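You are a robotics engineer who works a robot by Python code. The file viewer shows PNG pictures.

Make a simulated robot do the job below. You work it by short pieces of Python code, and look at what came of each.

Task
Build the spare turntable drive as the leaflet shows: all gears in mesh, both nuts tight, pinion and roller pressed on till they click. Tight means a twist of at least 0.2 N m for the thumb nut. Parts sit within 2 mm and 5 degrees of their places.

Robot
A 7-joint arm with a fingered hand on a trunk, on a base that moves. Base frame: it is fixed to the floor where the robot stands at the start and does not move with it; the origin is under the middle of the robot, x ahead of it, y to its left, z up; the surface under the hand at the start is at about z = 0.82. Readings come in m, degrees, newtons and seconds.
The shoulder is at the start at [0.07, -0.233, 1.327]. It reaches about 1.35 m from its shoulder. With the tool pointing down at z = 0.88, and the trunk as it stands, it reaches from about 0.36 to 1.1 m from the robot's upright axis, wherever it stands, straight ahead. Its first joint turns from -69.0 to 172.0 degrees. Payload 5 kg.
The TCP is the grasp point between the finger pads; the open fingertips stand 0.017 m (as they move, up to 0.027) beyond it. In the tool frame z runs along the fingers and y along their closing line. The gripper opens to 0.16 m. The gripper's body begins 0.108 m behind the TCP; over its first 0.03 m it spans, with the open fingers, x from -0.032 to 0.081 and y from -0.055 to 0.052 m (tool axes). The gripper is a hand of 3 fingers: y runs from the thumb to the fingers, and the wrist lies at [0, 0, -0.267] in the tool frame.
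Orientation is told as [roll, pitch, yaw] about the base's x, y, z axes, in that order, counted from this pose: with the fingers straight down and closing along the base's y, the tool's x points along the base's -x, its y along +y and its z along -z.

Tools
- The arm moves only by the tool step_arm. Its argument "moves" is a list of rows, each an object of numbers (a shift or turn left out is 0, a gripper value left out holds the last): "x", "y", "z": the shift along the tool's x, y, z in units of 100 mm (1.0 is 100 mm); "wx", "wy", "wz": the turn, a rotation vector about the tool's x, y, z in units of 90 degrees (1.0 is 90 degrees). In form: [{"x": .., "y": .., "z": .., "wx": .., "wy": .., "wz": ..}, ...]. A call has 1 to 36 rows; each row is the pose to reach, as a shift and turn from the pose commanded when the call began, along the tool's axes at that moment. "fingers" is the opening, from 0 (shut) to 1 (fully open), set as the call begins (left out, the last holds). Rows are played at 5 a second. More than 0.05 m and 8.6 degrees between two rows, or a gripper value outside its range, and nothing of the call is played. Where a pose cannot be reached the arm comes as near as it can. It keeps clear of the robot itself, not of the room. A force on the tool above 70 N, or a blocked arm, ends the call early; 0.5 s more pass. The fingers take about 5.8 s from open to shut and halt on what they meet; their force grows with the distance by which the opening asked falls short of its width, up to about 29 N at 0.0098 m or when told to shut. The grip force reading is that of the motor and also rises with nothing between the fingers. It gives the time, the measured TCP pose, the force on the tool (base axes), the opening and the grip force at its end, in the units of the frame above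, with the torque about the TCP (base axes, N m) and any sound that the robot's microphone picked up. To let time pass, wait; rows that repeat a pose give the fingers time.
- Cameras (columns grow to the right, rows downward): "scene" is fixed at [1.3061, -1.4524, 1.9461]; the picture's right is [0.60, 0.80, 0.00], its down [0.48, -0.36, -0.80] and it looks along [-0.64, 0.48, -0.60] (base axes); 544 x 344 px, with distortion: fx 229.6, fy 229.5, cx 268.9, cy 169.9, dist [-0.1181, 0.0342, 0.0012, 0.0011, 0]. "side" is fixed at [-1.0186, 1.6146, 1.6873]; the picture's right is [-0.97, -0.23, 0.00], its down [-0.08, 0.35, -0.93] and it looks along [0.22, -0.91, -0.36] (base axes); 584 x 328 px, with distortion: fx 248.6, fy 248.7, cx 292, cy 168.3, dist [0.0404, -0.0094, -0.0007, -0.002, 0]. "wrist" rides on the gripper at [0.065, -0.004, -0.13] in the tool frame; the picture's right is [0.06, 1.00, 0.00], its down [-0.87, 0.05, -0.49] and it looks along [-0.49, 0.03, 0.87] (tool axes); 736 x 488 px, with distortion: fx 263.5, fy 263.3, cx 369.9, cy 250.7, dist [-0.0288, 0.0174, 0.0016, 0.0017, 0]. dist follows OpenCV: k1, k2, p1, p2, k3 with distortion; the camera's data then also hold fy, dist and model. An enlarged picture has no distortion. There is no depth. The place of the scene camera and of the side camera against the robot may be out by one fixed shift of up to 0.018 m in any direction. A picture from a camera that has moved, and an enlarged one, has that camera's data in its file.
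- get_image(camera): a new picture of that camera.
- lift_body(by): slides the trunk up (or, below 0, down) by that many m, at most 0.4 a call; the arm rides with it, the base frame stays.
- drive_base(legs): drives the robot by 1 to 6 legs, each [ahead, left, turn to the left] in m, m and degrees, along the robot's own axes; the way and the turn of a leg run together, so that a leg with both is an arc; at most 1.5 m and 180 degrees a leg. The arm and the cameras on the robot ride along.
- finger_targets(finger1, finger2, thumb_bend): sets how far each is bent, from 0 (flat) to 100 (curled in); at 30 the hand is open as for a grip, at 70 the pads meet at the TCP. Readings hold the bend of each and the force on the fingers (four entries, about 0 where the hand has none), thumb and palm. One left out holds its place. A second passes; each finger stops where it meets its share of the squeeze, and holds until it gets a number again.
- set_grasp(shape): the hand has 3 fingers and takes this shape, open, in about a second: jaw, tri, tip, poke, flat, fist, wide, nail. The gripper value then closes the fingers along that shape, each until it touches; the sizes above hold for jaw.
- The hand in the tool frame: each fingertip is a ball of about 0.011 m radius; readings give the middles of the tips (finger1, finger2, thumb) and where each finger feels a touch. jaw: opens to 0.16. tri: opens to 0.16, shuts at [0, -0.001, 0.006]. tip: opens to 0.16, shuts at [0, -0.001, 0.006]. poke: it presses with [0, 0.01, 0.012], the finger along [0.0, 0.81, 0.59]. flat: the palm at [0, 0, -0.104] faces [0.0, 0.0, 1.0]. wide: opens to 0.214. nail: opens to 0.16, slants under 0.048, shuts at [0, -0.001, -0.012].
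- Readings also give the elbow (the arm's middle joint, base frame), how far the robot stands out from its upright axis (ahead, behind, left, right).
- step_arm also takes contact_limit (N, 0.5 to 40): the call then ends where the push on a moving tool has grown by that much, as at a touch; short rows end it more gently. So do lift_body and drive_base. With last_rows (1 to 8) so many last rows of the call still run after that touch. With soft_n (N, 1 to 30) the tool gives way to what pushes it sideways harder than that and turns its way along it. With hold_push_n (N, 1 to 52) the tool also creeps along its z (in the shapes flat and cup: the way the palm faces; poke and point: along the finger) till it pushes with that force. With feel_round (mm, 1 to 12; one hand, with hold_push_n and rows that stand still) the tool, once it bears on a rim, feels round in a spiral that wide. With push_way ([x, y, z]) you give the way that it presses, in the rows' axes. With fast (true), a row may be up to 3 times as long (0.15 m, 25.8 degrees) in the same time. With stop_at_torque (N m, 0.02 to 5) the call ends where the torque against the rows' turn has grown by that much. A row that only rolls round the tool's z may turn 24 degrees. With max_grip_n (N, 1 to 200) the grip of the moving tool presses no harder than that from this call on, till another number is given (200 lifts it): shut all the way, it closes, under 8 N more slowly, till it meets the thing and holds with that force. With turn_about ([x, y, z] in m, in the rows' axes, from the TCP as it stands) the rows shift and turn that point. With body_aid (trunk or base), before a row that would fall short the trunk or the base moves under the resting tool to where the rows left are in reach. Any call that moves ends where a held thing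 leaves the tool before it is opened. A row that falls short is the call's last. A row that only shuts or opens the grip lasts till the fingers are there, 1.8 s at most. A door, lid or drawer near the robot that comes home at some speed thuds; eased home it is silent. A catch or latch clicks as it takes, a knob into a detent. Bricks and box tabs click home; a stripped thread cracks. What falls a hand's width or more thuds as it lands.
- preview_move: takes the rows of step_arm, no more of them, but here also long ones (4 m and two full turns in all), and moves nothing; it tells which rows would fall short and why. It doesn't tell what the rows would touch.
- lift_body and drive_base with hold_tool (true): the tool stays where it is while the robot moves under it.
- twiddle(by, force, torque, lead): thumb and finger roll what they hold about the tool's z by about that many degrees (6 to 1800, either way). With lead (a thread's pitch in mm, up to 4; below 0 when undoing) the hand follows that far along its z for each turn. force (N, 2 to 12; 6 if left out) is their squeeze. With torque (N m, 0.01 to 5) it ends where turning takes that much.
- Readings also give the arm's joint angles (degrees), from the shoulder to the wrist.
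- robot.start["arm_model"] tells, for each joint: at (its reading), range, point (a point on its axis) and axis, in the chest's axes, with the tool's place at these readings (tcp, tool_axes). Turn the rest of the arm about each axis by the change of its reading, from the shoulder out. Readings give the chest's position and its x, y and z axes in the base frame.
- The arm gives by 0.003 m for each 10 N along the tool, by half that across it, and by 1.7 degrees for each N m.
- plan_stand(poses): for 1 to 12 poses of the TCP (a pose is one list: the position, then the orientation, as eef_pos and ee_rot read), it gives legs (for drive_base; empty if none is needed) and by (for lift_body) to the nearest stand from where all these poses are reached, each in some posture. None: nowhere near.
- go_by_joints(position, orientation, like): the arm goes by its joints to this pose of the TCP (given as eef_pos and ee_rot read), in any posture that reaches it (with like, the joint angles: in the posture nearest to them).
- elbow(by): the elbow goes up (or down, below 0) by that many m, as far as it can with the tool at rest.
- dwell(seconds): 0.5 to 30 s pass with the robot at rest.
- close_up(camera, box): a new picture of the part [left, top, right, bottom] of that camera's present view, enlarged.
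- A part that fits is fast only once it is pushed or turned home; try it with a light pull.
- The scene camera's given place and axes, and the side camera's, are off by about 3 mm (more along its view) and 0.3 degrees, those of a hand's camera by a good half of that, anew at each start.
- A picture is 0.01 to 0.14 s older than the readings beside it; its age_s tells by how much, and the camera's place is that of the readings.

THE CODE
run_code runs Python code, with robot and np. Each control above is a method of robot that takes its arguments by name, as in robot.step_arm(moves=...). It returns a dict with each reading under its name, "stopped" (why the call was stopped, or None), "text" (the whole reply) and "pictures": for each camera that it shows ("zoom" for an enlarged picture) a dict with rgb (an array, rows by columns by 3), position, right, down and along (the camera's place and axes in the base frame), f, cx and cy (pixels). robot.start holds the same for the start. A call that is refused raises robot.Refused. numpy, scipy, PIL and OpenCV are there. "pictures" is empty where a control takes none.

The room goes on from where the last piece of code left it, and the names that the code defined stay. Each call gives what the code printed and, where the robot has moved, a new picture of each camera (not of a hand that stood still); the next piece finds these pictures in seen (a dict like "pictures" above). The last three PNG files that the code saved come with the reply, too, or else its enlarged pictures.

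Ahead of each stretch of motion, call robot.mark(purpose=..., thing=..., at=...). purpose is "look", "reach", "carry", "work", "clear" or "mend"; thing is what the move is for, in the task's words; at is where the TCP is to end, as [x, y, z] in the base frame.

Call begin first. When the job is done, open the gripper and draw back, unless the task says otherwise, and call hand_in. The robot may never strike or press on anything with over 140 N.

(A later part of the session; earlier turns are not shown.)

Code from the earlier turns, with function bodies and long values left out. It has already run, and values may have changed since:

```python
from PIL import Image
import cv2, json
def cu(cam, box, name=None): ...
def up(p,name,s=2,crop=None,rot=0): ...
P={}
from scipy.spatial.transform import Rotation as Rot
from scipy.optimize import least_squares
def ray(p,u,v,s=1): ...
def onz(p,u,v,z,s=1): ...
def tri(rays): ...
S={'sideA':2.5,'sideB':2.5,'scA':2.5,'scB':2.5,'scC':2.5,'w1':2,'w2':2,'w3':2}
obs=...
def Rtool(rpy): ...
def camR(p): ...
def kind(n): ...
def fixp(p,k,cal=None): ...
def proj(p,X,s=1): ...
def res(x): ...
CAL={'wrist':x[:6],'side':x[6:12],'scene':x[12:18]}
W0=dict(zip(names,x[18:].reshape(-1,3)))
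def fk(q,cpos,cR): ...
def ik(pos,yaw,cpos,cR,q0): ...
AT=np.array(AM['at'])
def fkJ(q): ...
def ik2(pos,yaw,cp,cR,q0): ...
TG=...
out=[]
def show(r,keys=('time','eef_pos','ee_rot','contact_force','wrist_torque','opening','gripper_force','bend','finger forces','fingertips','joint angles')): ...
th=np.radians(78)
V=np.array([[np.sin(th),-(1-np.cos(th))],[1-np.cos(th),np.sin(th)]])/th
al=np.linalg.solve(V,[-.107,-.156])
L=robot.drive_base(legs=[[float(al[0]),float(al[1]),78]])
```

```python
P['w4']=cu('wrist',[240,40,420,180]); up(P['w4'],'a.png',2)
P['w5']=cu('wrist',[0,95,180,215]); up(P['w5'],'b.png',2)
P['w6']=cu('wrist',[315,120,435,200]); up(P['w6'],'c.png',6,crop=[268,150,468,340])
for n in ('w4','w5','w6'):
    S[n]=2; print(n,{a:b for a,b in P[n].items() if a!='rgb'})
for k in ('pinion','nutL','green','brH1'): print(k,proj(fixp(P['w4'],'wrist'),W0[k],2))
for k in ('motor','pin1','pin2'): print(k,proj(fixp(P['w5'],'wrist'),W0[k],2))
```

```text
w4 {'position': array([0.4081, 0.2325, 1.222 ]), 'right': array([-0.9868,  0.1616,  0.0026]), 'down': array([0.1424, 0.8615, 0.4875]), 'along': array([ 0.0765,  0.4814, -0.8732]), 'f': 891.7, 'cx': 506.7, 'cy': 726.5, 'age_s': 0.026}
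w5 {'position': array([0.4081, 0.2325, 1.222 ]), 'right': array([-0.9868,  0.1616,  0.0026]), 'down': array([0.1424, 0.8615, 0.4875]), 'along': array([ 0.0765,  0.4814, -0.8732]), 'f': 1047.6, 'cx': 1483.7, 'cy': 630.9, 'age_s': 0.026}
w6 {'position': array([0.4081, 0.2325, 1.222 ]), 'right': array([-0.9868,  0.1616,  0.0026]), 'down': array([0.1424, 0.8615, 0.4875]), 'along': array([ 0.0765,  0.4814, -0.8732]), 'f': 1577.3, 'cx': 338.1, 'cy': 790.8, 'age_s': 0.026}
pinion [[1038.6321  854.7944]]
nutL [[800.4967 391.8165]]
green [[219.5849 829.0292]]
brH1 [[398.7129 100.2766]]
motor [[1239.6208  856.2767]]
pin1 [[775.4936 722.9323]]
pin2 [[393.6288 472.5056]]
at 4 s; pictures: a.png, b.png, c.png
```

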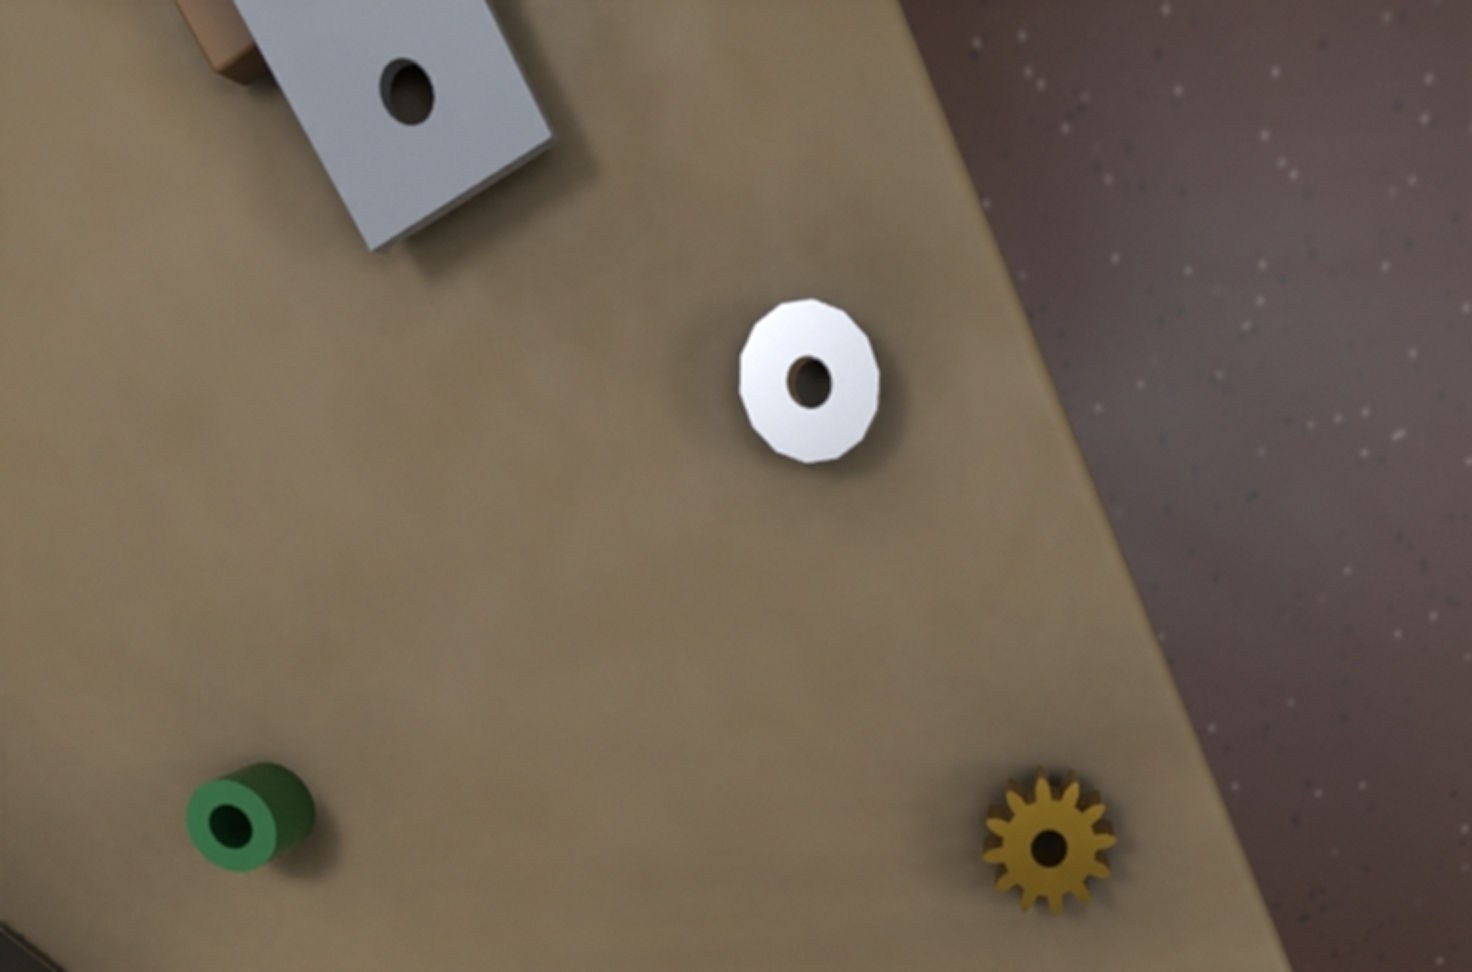

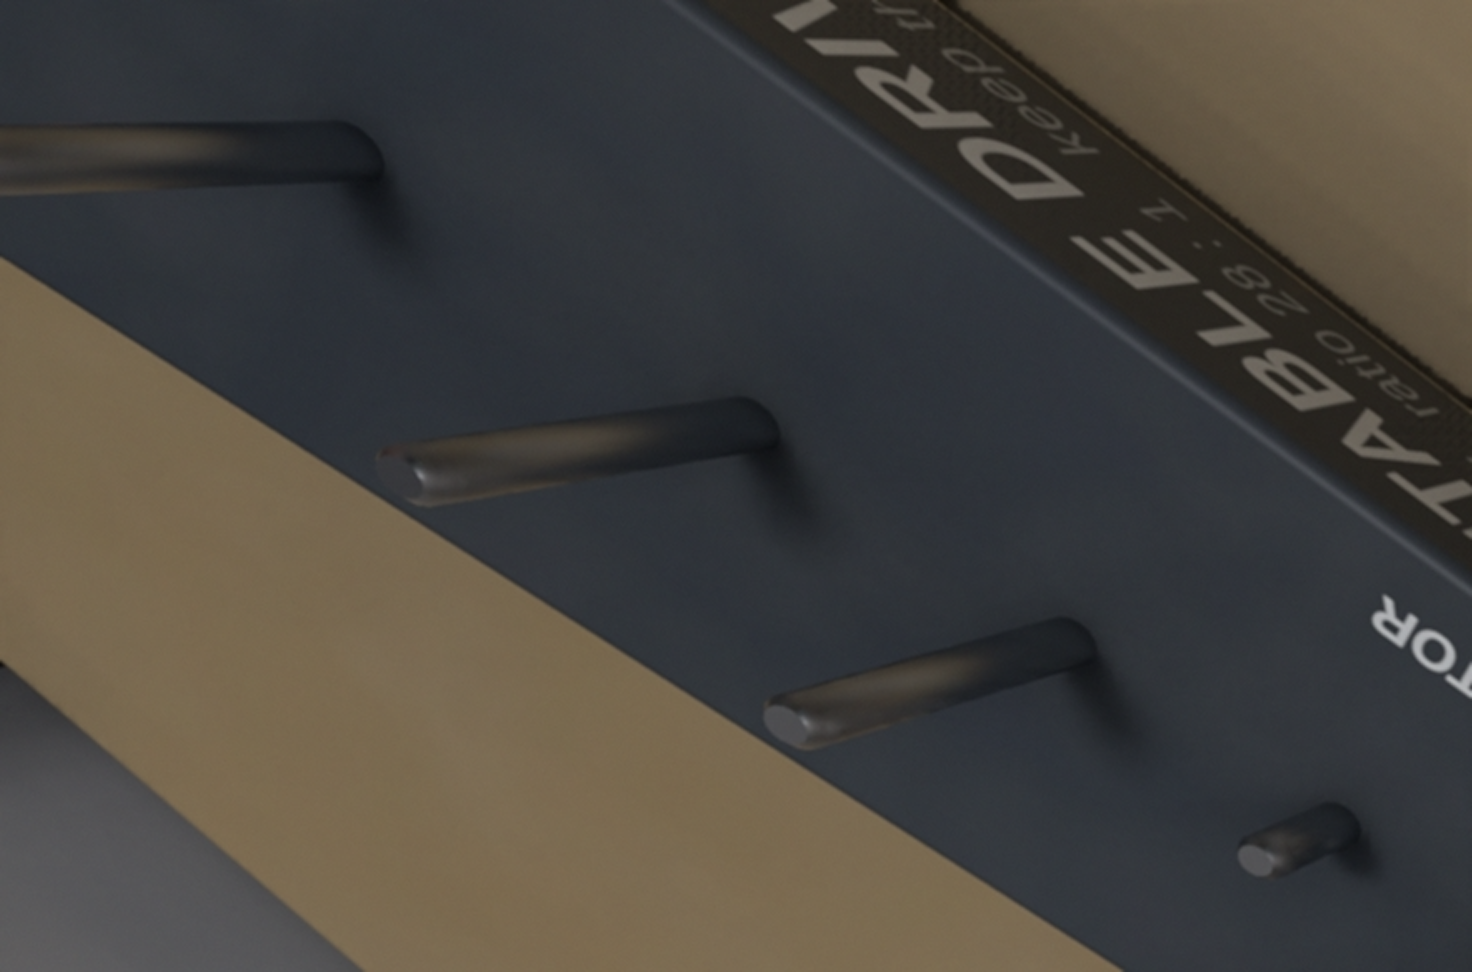

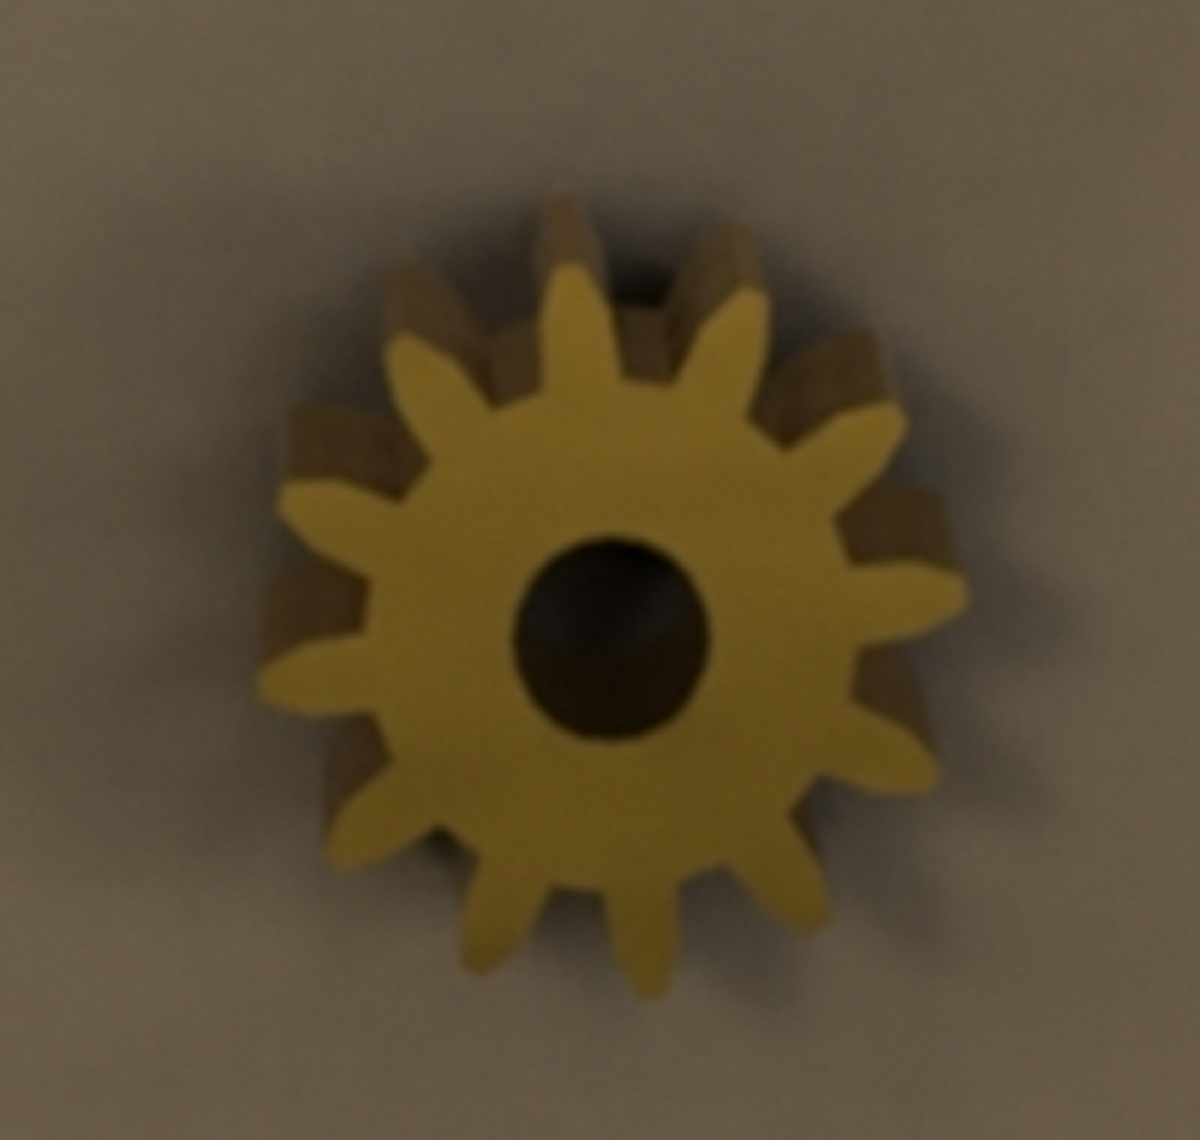

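```python
ST={0:robot.start,1:L}; PS={'w1':0,'w2':0,'w3':0,'w4':1,'w5':1,'w6':1}
def addobs(n,d):
    for k,(u,v) in d.items():
        obs.setdefault(k,[]); obs[k]=[o for o in obs[k] if o[0]!=n]+[(n,u,v)]
addobs('w4',{'pinion':(1049.5,848),'nutL':(809.5,381.5),'green':(231,826),'brH1':(407,92)})
addobs('w5',{'motor':(1256,860),'pin1':(786,724),'pin2':(399,475)})
EQ=[('brH1','brH5'),('brH2','brH4'),('spacerR','spacerL'),('nutL','nutR'),('studA','studB'),('leafTL','leafTR')]
SC={}
def fixs(n,cal=None,sc=None):
    q=fixp(P[n],kind(n),cal)
    if n in PS: q=fixp(q,'s',{'s':(sc or SC).get(PS[n],np.zeros(6))})
    return q
def BA():
    global CAL,SC,W0
    names=[k for k in obs if len(obs[k])>1]; used=sorted({o[0] for k in names for o in obs[k]}); sts=sorted({PS[n] for n in used if n in PS})
    X0=np.array([W0[k] if k in W0 else tri([ray(fixs(n),u,v,S[n]) for n,u,v in obs[k]])[0] for k in names]); ns=len(sts)*6
    by={n:[(i,o[1],o[2]) for i,k in enumerate(names) for o in obs[k] if o[0]==n] for n in used}; by={n:np.array(v,float) for n,v in by.items()}
    def un(x): return {'wrist':x[:6],'side':x[6:12],'scene':x[12:18]},dict(zip(sts,x[18:18+ns].reshape(-1,6))),x[18+ns:].reshape(-1,3)
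    def res(x):
        cal,sc,X=un(x); r=[]
        for n,a in by.items(): r.append(((proj(fixs(n,cal,sc),X[a[:,0].astype(int)],S[n])-a[:,1:])/(0.75*S[n])).ravel())
        r+=[x[:3]/.0017,x[3:6]/.003,x[6:9]/.01,x[9:12]/.005,x[12:15]/.01,x[15:18]/.005,(x[18:18+ns].reshape(-1,6)/([.0003]*3+[.0012]*3)).ravel()]
        D=dict(zip(names,X)); r.append([(D[a][2]-D[b][2])/.0003 for a,b in EQ])
        return np.concatenate(r)
    sol=least_squares(res,np.r_[CAL['wrist'],CAL['side'],CAL['scene'],np.zeros(ns),X0.ravel()],loss='soft_l1',x_scale=.001,max_nfev=25)
    CAL,SC,X=un(sol.x); W0.update(zip(names,X)); C=np.linalg.inv(sol.jac.T@sol.jac)
    print({k:(v*1000).round(1) for k,v in CAL.items()},'sd wrist',(np.sqrt(np.diag(C))[:6]*1000).round(2),'maxres',np.abs(sol.fun).max().round(1))
    print({k:(v*1000).round(1).tolist() for k,v in SC.items()})
BA()
for k in W0: print(k,W0[k])
def dist(n,a,b,z): q=fixs(n); return 1000*np.linalg.norm(onz(q,*a,z,S[n])-onz(q,*b,z,S[n]))
print('nut',dist('w4',(739,381),(880,381),W0['nutL'][2]),dist('w4',(786,381),(832,381),W0['nutL'][2]))
print('green',dist('w4',(187,826),(276,826),W0['green'][2]),dist('w4',(209,826),(253,826),W0['green'][2]))
print('bridge',dist('w4',(371,250),(552,135),W0['brH1'][2]),dist('w4',(379,92),(435,92),W0['brH1'][2]))
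print('spacer',dist('w1',(327,371),(433,371),W0['spacerR'][2]),dist('w1',(356,371),(403,371),W0['spacerR'][2]))
print('white',dist('w1',(130,823),(210,823),W0['white'][2]),dist('w1',(150,823),(189,823),W0['white'][2]))
print('blue',dist('w1',(864,497),(1278,497),.826),dist('w1',(1028,538),(1134,538),.845),dist('w1',(1047,560),(1129,560),.853))
q=fixs('w6');a=onz(q,268*6+968,150*6+593,W0['pinion'][2],6);b=onz(q,268*6+256,150*6+683,W0['pinion'][2],6);print('pinion',np.linalg.norm(a-b),np.degrees(np.arctan2(*(a-b)[[1,0]])))
```

```text
{'wrist': array([-1. , -0.5, -0.2, -1.4,  1.5, -0.9]), 'side': array([12.5, -2.9,  0.8, -1.2,  0.5, -0. ]), 'scene': array([-7. , -3.4,  2.2, -0.3,  1.5, -1.7])} sd wrist [1.32 1.49 1.62 2.29 2.05 1.96] maxres 1.3
{0: [0.0, -0.0, -0.0, -0.1, 0.5, -0.7], 1: [-0.0, -0.0, 0.0, -0.1, -0.2, 0.5]}
spacerR [ 0.6742 -0.473   0.8614]
white [ 0.8096 -0.5286  0.831 ]
blue [ 0.712  -0.3315  0.8558]
yellow [ 0.6598 -0.1909  0.8452]
spacerL [ 0.6362 -0.0371  0.8613]
brH5 [ 0.5726 -0.0781  0.8395]
brH4 [ 0.5545 -0.0165  0.8393]
brH3 [0.5392 0.036  0.8392]
brH2 [0.5255 0.0824 0.8392]
brH1 [0.5019 0.1616 0.8395]
nutL [0.4432 0.2144 0.8354]
pinion [0.4119 0.3036 0.8377]
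green [0.575  0.2715 0.8435]
studA [0.6798 0.3259 0.9286]
motor [0.7031 0.296  0.8884]
pin1 [0.7297 0.2602 0.9208]
pin2 [0.7588 0.2212 0.9208]
pin3 [0.7912 0.1778 0.9173]
studB [0.8296 0.1261 0.9285]
studA0 [0.68   0.3273 0.8715]
studB0 [0.8306 0.1265 0.8701]
nutR [ 0.9502 -0.0008  0.8354]
red [ 0.9935 -0.0739  0.8457]
leafTL [ 0.8511 -0.0154  1.0837]
leafTR [ 0.9729 -0.4174  1.0837]
leafBR [ 0.8282 -0.4613  0.8251]
leafBL [ 0.7092 -0.0631  0.8264]
nut 26.177397390650665 8.540129148534243
green 18.023832180405215 8.910641598773882
bridge 38.13631832914455 9.62156893761215
spacer 20.04785698783534 8.889140174034136
white 18.562632335917268 9.04927870080124
blue 88.90750021814229 21.912313441770127 16.690769787944454
pinion 0.028017780796475097 177.664884833905
at 4 s; pictures: none, as the robot has not moved
```

```python
LOG=[]
def rec(r):
    global L
    L=r; LOG.append({k:v for k,v in r.items() if k!='pictures'}); 
    if r.get('pictures') and 'wrist' in r['pictures']: LOG[-1]['cam']={a:b for a,b in r['pictures']['wrist'].items() if a!='rgb'}
    return r
def pose(r=None): r=r or L; return np.array(r['eef_pos']),Rtool(r['ee_rot'])
def row(p,R,p0,Rr):
    d=Rr.T@(np.array(p)-p0)*10; w=Rot.from_matrix(Rr.T@R).as_rotvec()/(np.pi/2)
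    return dict(zip(('x','y','z','wx','wy','wz'),[float(a) for a in np.r_[d,w]]))
def path(wps,yaw,v=0.04,rad=0.04,nmin=2,wmax=7.5,yspan=(0,1),start=None):
    p0,Rr=start or pose(); pts=[p0]+[np.array(w,float) for w in wps]; dense=[p0]
    for i in range(1,len(pts)-1):
        a,b,c=pts[i-1:i+2]; la=np.linalg.norm(a-b);lc=np.linalg.norm(c-b); r_=rad[i-1] if np.ndim(rad) else rad
        s=b+(a-b)/la*min(r_,la*(.5 if i>1 else .8)); e=b+(c-b)/lc*min(r_,lc*(.5 if i<len(pts)-2 else .8))
        dense+=[(1-t)**2*s+2*t*(1-t)*b+t*t*e for t in np.linspace(0,1,12)]
    dense=np.array(dense+[pts[-1]]); sl=np.r_[0,np.cumsum(np.linalg.norm(np.diff(dense,axis=0),axis=1))]+np.arange(len(dense))*1e-9
    rv=Rot.from_matrix(Rr.T@(Rtool([0,0,yaw]) if np.ndim(yaw)==0 else yaw)).as_rotvec(); ang=np.degrees(np.linalg.norm(rv))/(yspan[1]-yspan[0])
    for n in range(nmin,37):
        w=np.minimum(1,np.minimum(np.arange(1,n+1),np.arange(n,0,-1))/3.5); w/=w.sum()
        if w.max()*sl[-1]<=v and w.max()*ang<=wmax: break
    ts=np.cumsum(w)
    return [row([np.interp(t*sl[-1],sl,dense[:,k]) for k in range(3)],Rr@Rot.from_rotvec(rv*np.clip((t-yspan[0])/(yspan[1]-yspan[0]),0,1)).as_matrix(),p0,Rr) for t in ts]
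def go(wps,yaw,v=0.04,rad=0.04,nmin=2,yspan=(0,1),check=True,start=None,wmax=7.5,**kw):
    rows=path(wps,yaw,v,rad,nmin,wmax,yspan,start)
    r=rec(robot.step_arm(moves=rows,**kw)); show(r); return r
def prev(wps,yaw,**kw): print(robot.preview_move(moves=path(wps,yaw,**kw))['text'])
def ydir(yaw): return Rtool([0,0,yaw])[:,1]
def xdir(yaw): return Rtool([0,0,yaw])[:,0]
def Z(p,z): return np.array([p[0],p[1],z])
yw=102.7; g=W0['pinion']-ydir(yw)*0.002
prev([Z(g,.875)],yw,nmin=16)
robot.mark(purpose='reach',thing='pinion',at=Z(g,.845).tolist())
r=go([Z(g,.875)],yw,nmin=16,fingers=0.042/0.16)
```

```text
every row is in reach
fingertips at the last pose, as now bent (base frame): [[0.328, 0.268, 0.87], [0.322, 0.298, 0.87], [0.503, 0.323, 0.871]]
time=8.1 | eef_pos=[0.4129, 0.3036, 0.8764] | ee_rot=[0.0, 0.1, 102.8] | contact_force=[-0.1, 0.0, 0.1] | wrist_torque=[-0.03, -0.03, 0.0] | opening=0.0427 | gripper_force=0.1 | bend=[60.0, 60.0, 60.0] | finger forces=[0.0, 0.0, 0.0, 0.0, 0.0, 0.0] | fingertips=[[0.0156, 0.0319, 0.006], [-0.015, 0.0324, 0.0061], [0.0001, -0.0334, 0.0041]] | joint angles=[-49.1, 134.6, 15.6, 126.8, -41.0, 0.0, 37.0] | stopped= None
   extra {"joints allow a turn about the tool's z of": [140.0, -210.0]}
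at 8 s; pictures: scene, wrist, side
```

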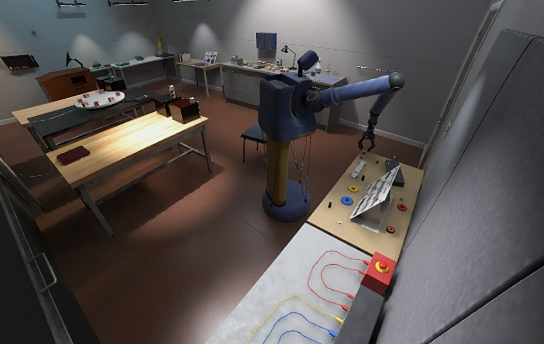

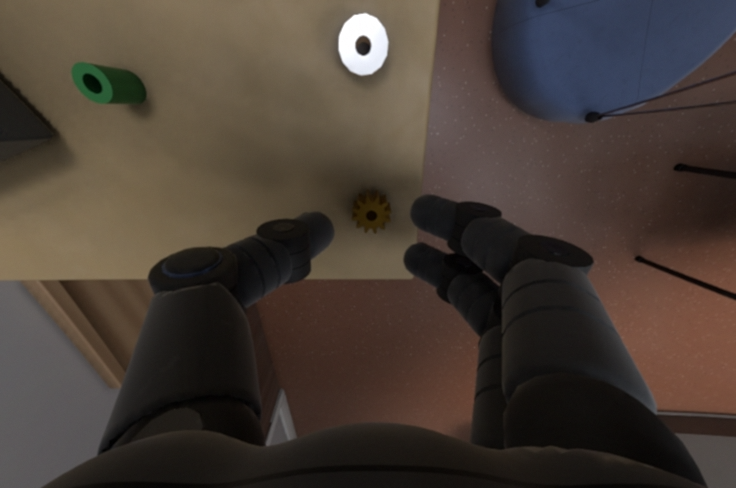

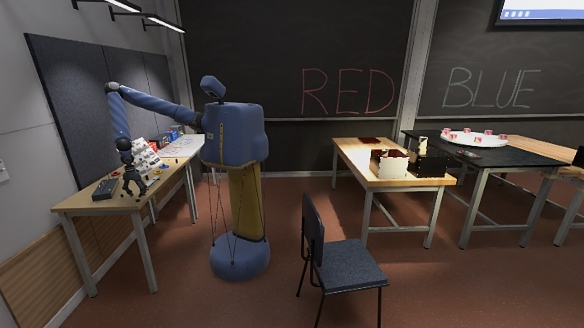

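```python
ST[2]=L
def wz(n,box,s=2,name=None):
    P[n]=cu('wrist',box); S[n]=s
    k=[i for i in ST if ST[i] is L]
    if not k: k=[max(ST)+1]; ST[k[0]]=L
    PS[n]=k[0]
    if name: up(P[n],name,s)
    return P[n]
def boxat(cam,X,w,h=None):
    p=seen[cam] if cam=='wrist' else fixp(robot.start['pictures'][cam],cam); u,v=proj(p,np.array(X,float))[0]; H,W=p['rgb'].shape[:2]; h=h or w*H/W
    u=min(max(u,w/2),W-w/2);v=min(max(v,h/2),H-h/2)
    return [int(round(a)) for a in (u-w/2,v-h/2,u+w/2,v+h/2)]
def fixed(X,name,s=2.2,crop=1.0):
    ims=[]
    for cam,w in (('side',80),('scene',80)):
        p=cu(cam,boxat(cam,X,w)); P[cam[:4] if cam=='side' else 'sc']=p; im=p['rgb']; H,W=im.shape[:2]; cw,ch=int(544*crop/2),int(326*crop/2)
        ims.append(im[H//2-ch:H//2+ch,W//2-cw:W//2+cw])
    up(np.vstack(ims),name,s/crop)
wz('w7',[290,165,470,285],name='a.png')
wz('w8',[300,5,422,86]);wz('w9',[50,42,172,123]);S['w8']=S['w9']=1
up(np.hstack([P['w8']['rgb'],P['w9']['rgb']]),'b.png',1)
fixed([.413,.304,.90],'c.png')
for n in ('w1','w4','w7'):
    p0,Rr=pose(ST[PS[n]]); print(Rr.T@(P[n]['position']-p0),Rot.from_matrix(Rr.T@camR(P[n])).as_euler('zyx',degrees=True))
print(proj(fixs('w7'),W0['pinion'],2),proj(fixs('w8'),W0['nutL']),proj(fixs('w9'),W0['green']))
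```

```text
[ 0.0638 -0.0022 -0.1306] [ 86.0085 -29.4204  -1.7521]
[ 0.0657 -0.0048 -0.1302] [ 85.7611 -29.1964  -2.1148]
[ 0.065  -0.003  -0.1297] [ 85.9635 -29.4212  -1.9099]
[[667.4437 392.0355]] [[378.1382 212.5444]] [[238.4487 224.7279]]
at 8 s; pictures: a.png, b.png, c.png
```

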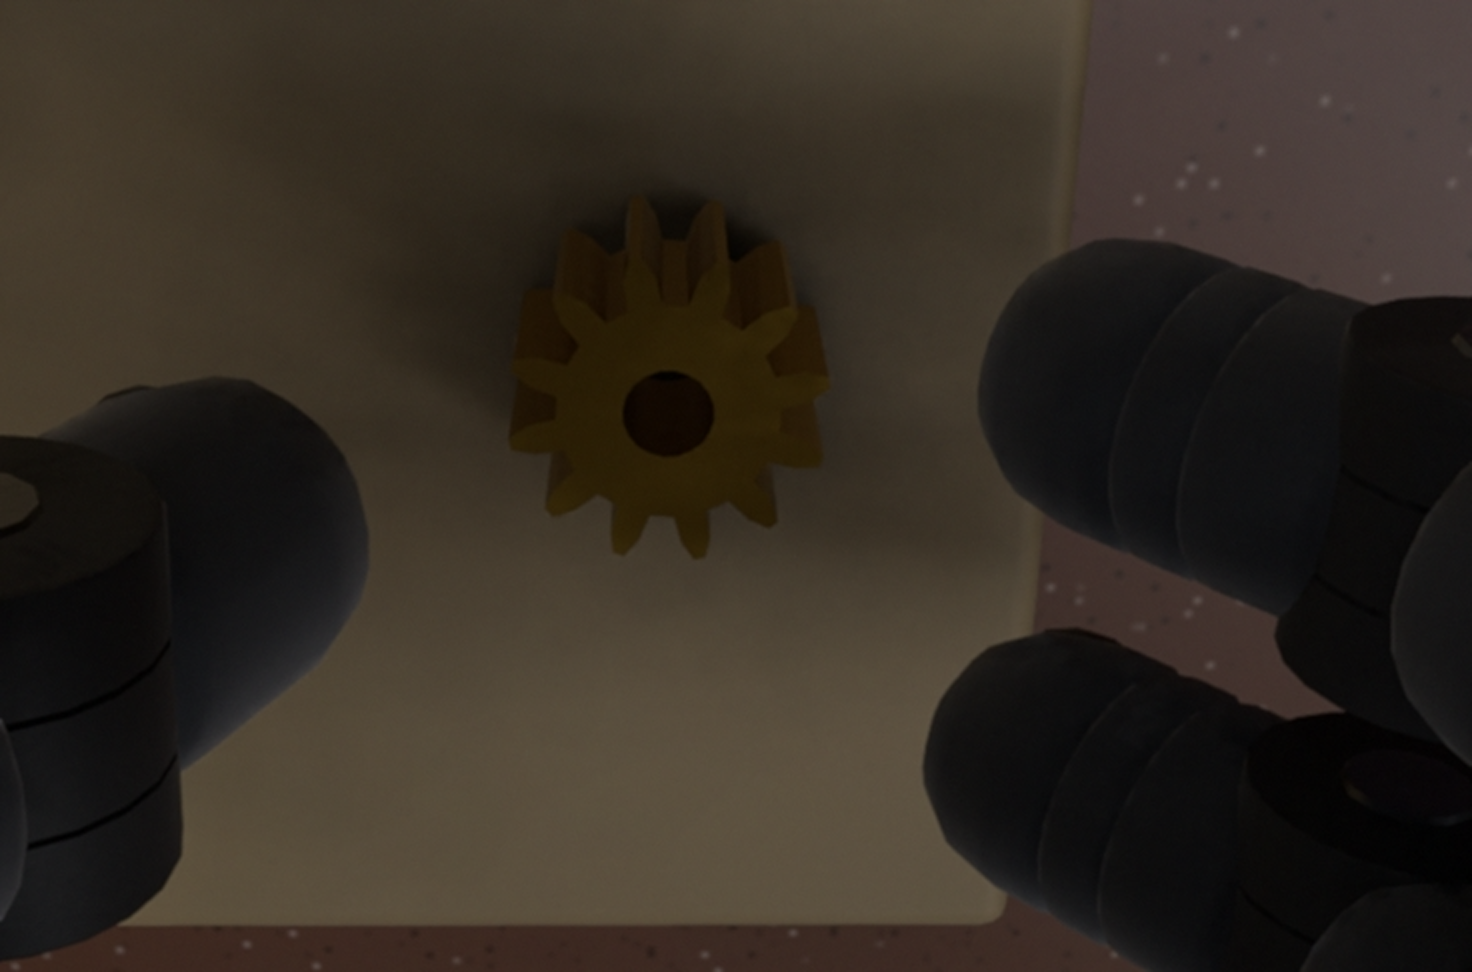

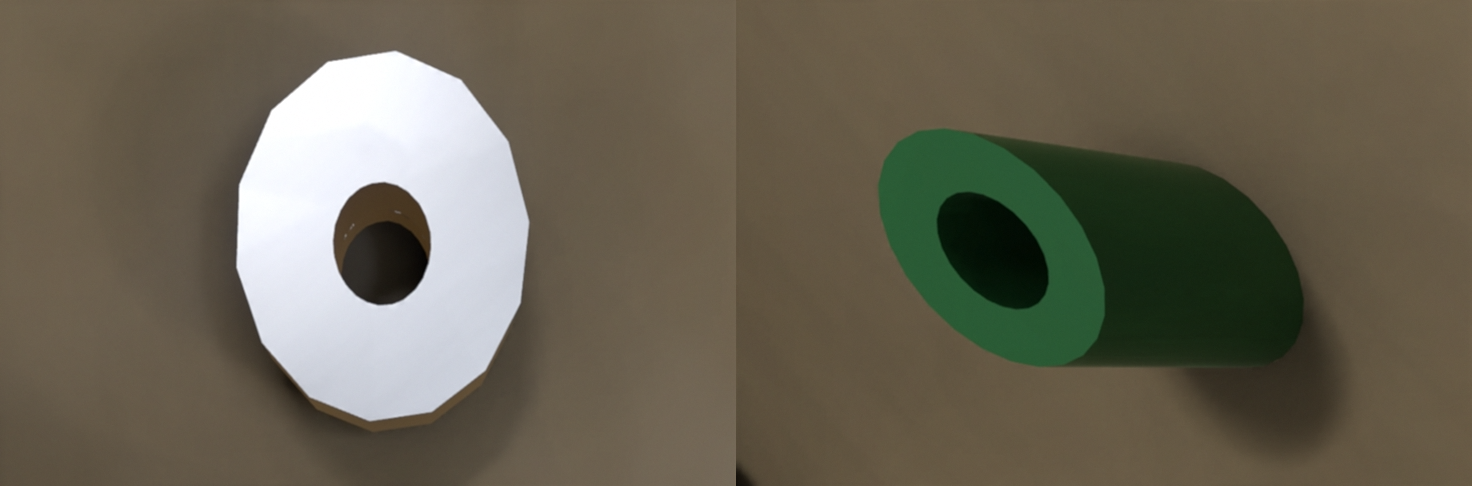

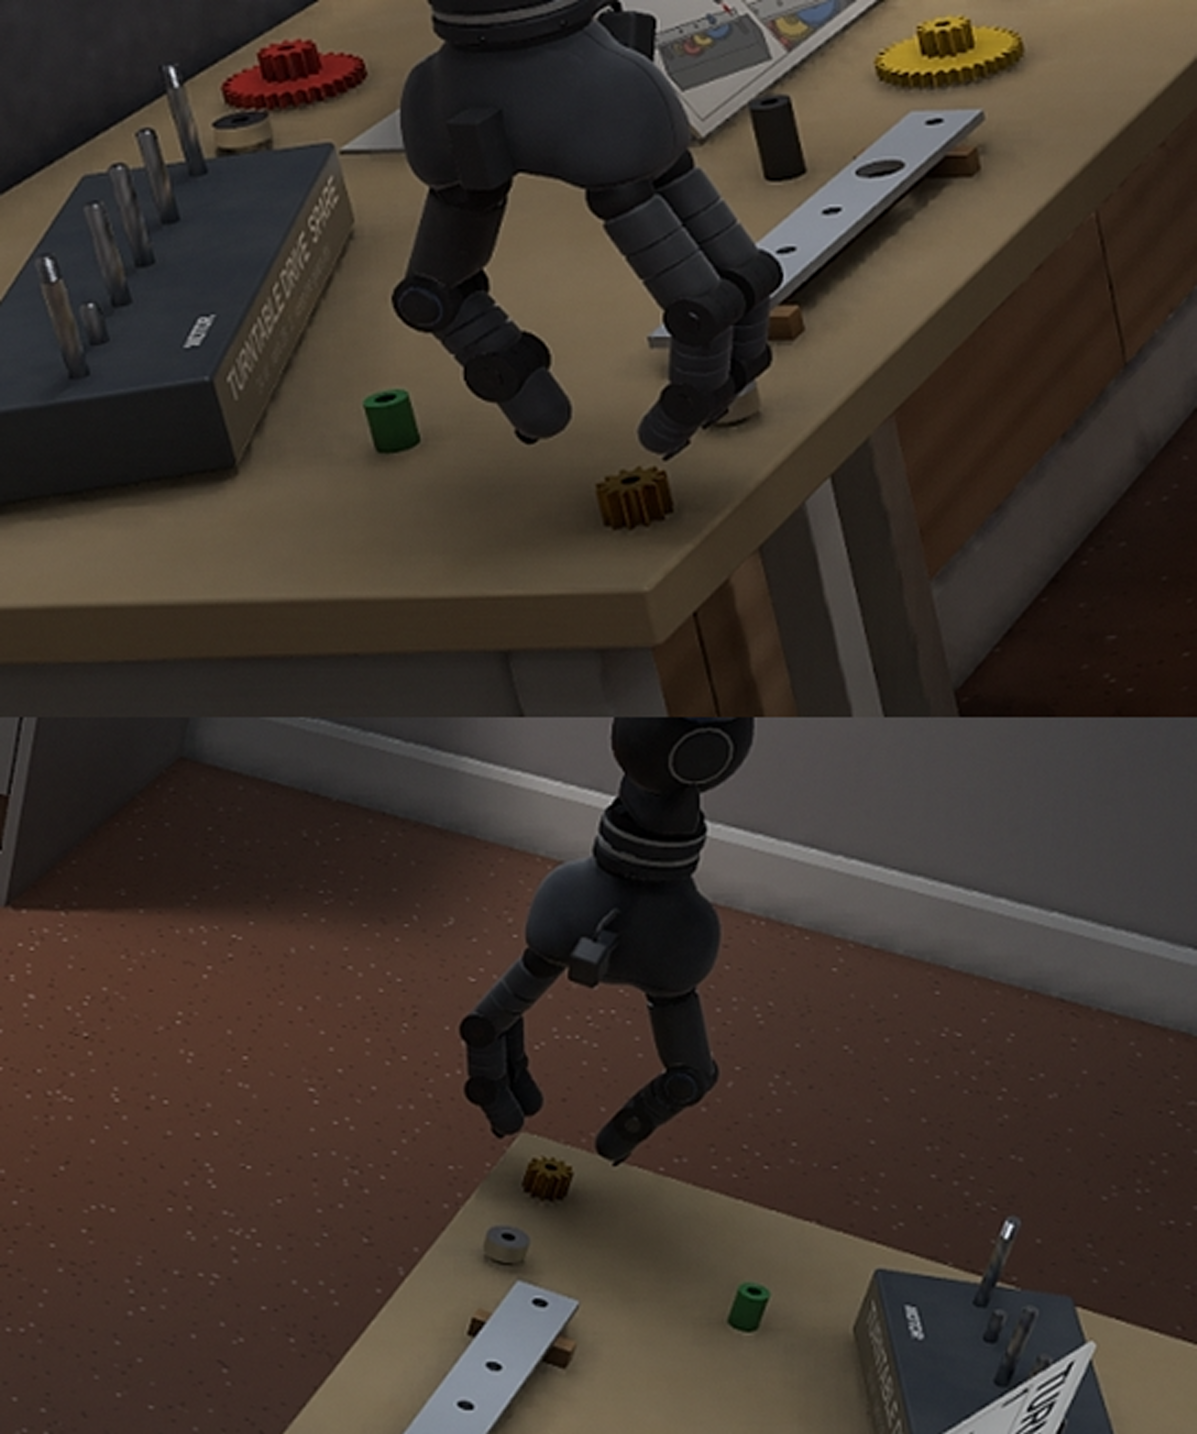

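```python
from scipy.ndimage import map_coordinates,gaussian_filter
import inspect
addobs('w7',{'pinion':(668.5,413.5)});addobs('w8',{'nutL':(382,244)});addobs('w9',{'green':(993-736,251)})
SPRI=np.array([.0008]*3+[.0017]*3)
def BA():
    global CAL,SC,W0
    names=[k for k in obs if len(obs[k])>1]; used=sorted({o[0] for k in names for o in obs[k]}); sts=sorted({PS[n] for n in used if n in PS})
    X0=np.array([W0[k] if k in W0 else tri([ray(fixs(n),u,v,S[n]) for n,u,v in obs[k]])[0] for k in names]); ns=len(sts)*6
    by={n:[(i,o[1],o[2]) for i,k in enumerate(names) for o in obs[k] if o[0]==n] for n in used}; by={n:np.array(v,float) for n,v in by.items()}
    def un(x): return {'wrist':x[:6],'side':x[6:12],'scene':x[12:18]},dict(zip(sts,x[18:18+ns].reshape(-1,6))),x[18+ns:].reshape(-1,3)
    def res(x):
        cal,sc,X=un(x); r=[]
        for n,a in by.items(): r.append(((proj(fixs(n,cal,sc),X[a[:,0].astype(int)],S[n])-a[:,1:])/(0.75*S[n])).ravel())
        r+=[x[:3]/.0017,x[3:6]/.003,x[6:9]/.01,x[9:12]/.005,x[12:15]/.01,x[15:18]/.005,(x[18:18+ns].reshape(-1,6)/SPRI).ravel()]
        D=dict(zip(names,X)); r.append([(D[a][2]-D[b][2])/.0003 for a,b in EQ])
        return np.concatenate(r)
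    sol=least_squares(res,np.r_[CAL['wrist'],CAL['side'],CAL['scene'],np.zeros(ns),X0.ravel()],loss='soft_l1',x_scale=.001,max_nfev=25)
    CAL,SC,X=un(sol.x); W0.update(zip(names,X)); C=np.linalg.inv(sol.jac.T@sol.jac)
    print({k:(v*1000).round(1) for k,v in CAL.items()},'sd wrist',(np.sqrt(np.diag(C))[:6]*1000).round(2),'maxres',np.abs(sol.fun).max().round(1))
    print({k:(v*1000).round(1).tolist() for k,v in SC.items()})
BA()
for k in ('pinion','nutL','green','motor'): print(k,W0[k])
HE=[]
def addHE(n):
    p0,Rr=pose(ST[PS[n]]); HE.append((Rr.T@(P[n]['position']-p0),Rr.T@camR(P[n])))
for n in ('w1','w4','w7'): addHE(n)
def he():
    t=np.mean([h[0] for h in HE]+[[.065,-.004,-.13]]*4,axis=0); R=Rot.from_matrix([h[1] for h in HE]).mean().as_matrix(); c=CAL['wrist']
    return t+R@c[:3],R@Rot.from_rotvec(c[3:]).as_matrix()
def toolcam(p):
    t,R=he(); q=dict(p); q['position']=t; q['right'],q['down'],q['along']=R.T; return q
def bright(im,g=0.6): return (255*(im/255.)**g).astype(np.uint8)
def overlay(p,curves,name,s=2,g=0.6,crop=None):
    im=cv2.resize(bright(p['rgb'],g),None,fx=s,fy=s,interpolation=cv2.INTER_CUBIC)
    for c in curves:
        for u,v in proj(p,c,s):
            if abs(u)<1e4 and abs(v)<1e4: cv2.circle(im,(int(round(u*16)),int(round(v*16))),20,(255,0,255),-1,cv2.LINE_AA,4)
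    if crop: im=im[crop[1]:crop[3],crop[0]:crop[2]]
    if name: Image.fromarray(im).save(name)
    return im
def circ(c,r,n=48,nv=(0,0,1),a0=0,a1=360):
    nv=np.array(nv,float)/np.linalg.norm(nv); e1=np.array([1.,0,0])-nv*nv[0];e1/=np.linalg.norm(e1);e2=np.cross(nv,e1); a=np.radians(np.linspace(a0,a1,n,endpoint=False))
    return np.array(c)+r*(np.outer(np.cos(a),e1)+np.outer(np.sin(a),e2))
q=toolcam(P['w7']); p0,Rr=pose()
zt_=p0[2]-W0['pinion'][2]; c=onz(q,668.5,413.5,zt_,2); print('pinion in tool',c, Rr.T@(W0['pinion']-p0))
a=onz(q,828,383,zt_,2);b=onz(q,510,441,zt_,2);print(np.linalg.norm(a-b))
t=onz(q,641,262,zt_,2); o,d=ray(q,639,196,2); k=(t[0]-o[0])/d[0]; print('height',(o+k*d)-t)
tips=[[.015,.0322,.006],[-.015,.0322,.006],[0,-.0334,.0045]]
overlay(q,[circ(t,.011,nv=t-q['position']) for t in tips]+[circ(c,.014),circ(c,.004),circ(c+[0,0,.018],.014)],'a.png');
```

```text
{'wrist': array([-0.3, -0.8, -0.4, -1.4,  1.7, -1. ]), 'side': array([13.2, -1.7,  1.1, -1. ,  0.3,  0.2]), 'scene': array([-6.1, -3.1,  3.5,  0.1,  1.2, -2. ])} sd wrist [1.14 1.48 1.63 2.31 2.24 2.11] maxres 1.4
{0: [-0.0, -0.1, -0.1, 0.2, 0.4, -1.2], 1: [0.1, 0.4, 0.5, -1.3, 0.1, 1.2], 2: [-0.2, -0.4, -0.4, 0.4, -0.0, -0.3]}
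pinion [0.4109 0.3045 0.8375]
nutL [0.4422 0.2152 0.8353]
green [0.574  0.2722 0.8433]
motor [0.7021 0.2966 0.8882]
pinion in tool [-0.0019  0.0013  0.0389] [-0.0013  0.0018  0.0389]
0.027554711314066418
height [ 0.     -0.0003  0.0188]
at 8 s; pictures: a.png
```

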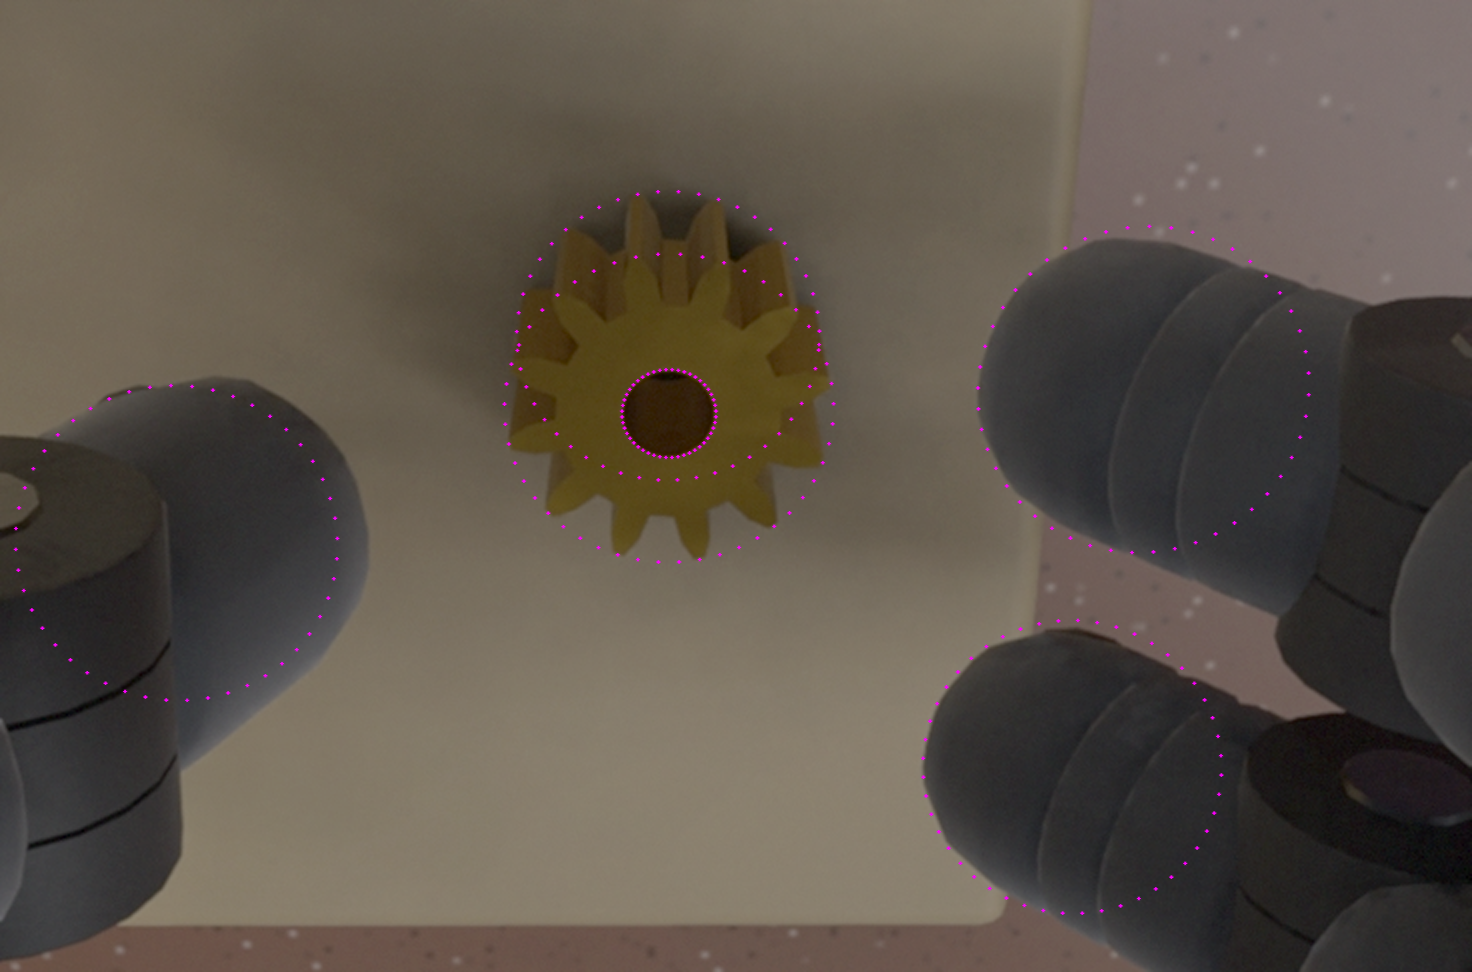

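```python
qs=fixp(P['side'],'side');qc=fixp(P['sc'],'scene');qw=fixs('w7')
for rays in ([ray(qs,530+44,442,2.2),ray(qc,614,448+22,2.2),ray(qw,150,386,2)],[ray(qs,665+44,458,2.2),ray(qw,1045,630,2)]):
    x,e=tri(rays);print(Rr.T@(x-p0),e)
print(Rr.T@(tri([ray(qs,547+44,413,2.2),ray(qc,611,1143-717+22,2.2)])[0]-p0))
```

```text
[ 0.0029 -0.0388  0.0214] [np.float64(3.1), np.float64(2.3), np.float64(2.4)]
[-0.0126  0.0305  0.0215] [np.float64(2.8), np.float64(2.8)]
[ 0.0011 -0.0306  0.0071]
at 8 s; pictures: none, as the robot has not moved
```

```python
def rel(rows,**kw):
    # rows: [x,y,z mm, wz deg, (wx,wy deg)] in tool axes from the commanded pose
    mv=[]
    for a in rows:
        a=list(a)+[0]*(6-len(a)); mv.append({'x':float(a[0])/100,'y':float(a[1])/100,'z':float(a[2])/100,'wz':float(a[3])/90,'wx':float(a[4])/90,'wy':float(a[5])/90})
    r=rec(robot.step_arm(moves=mv,**kw)); show(r); return r
r=rel([[-1.9*min(1,z/15),-1.6*min(1,z/15),z] for z in (5,10,15,20,25,30,33,35,36,37,38,39,40,41)],contact_limit=1.5,fingers=0.032/0.16)
print(r['text'])
wz('t',[300,195,440,288],name=None);up(bright(P['t']['rgb']),'a.png',2)
fixed([.411,.304,.85],'b.png',crop=.5)
```

```text
time=11.0 | eef_pos=[0.414, 0.3061, 0.8389] | ee_rot=[0.0, 0.1, 102.8] | contact_force=[0.0, 0.0, 0.1] | wrist_torque=[0.0, 0.01, 0.03] | opening=0.0319 | gripper_force=0.1 | bend=[62.0, 62.0, 62.0] | finger forces=[0.1, 0.3, 0.0, 0.0, 0.1, 0.1] | fingertips=[[0.0148, 0.026, 0.0062], [-0.0143, 0.0264, 0.0065], [-0.0009, -0.0278, 0.005]] | joint angles=[-53.9, 135.0, 16.1, 124.8, -39.0, -2.3, 36.3] | stopped= stopped in row 12: the force on the tool changed by as much as was asked; the commanded pose now lies on the row's line, as far along as the tool got
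   extra {'touch': [None, [-0.0176, 0.0252, 0.0193], None], "joints allow a turn about the tool's z of": [140.0, -210.0], 'stopped in row 12': "the force on the tool changed by as much as was asked; the commanded pose now lies on the row's line, as far along as the tool got"}
time: 11.0
eef_pos: [0.414, 0.3061, 0.8389]
ee_rot: [0.0, 0.1, 102.8]
contact_force: [0.0, 0.0, 0.1]
wrist_torque: [0.0, 0.01, 0.03]
opening: 0.0319
gripper_force: 0.1
shape: jaw
bend: [62.0, 62.0, 62.0]
finger forces: [0.1, 0.3, 0.0, 0.0, 0.1, 0.1]
fingertips: [[0.0148, 0.026, 0.0062], [-0.0143, 0.0264, 0.0065], [-0.0009, -0.0278, 0.005]]
touch: [-, [-0.0176, 0.0252, 0.0193], -]
joint angles: [-53.9, 135.0, 16.1, 124.8, -39.0, -2.3, 36.3]
elbow: [0.5909, 0.1112, 1.5356]
joints allow a turn about the tool's z of: [140.0, -210.0]
trunk travel left (down, up): [-0.717, 0.223]
robot x, y, heading: [-0.1052, -0.1556, 77.1]
stands out: [0.641, 0.28, 0.28, 0.731]
chest position: [-0.1021, -0.1514, 1.3263]
chest axes: [[0.225, 0.9743, -0.0038], [-0.9743, 0.2251, 0.0048], [0.0055, 0.0026, 1.0]]
stopped in row 12: the force on the tool changed by as much as was asked; the commanded pose now lies on the row's line, as far along as the tool got
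at 11 s; pictures: scene, wrist, side, a.png, b.png
```

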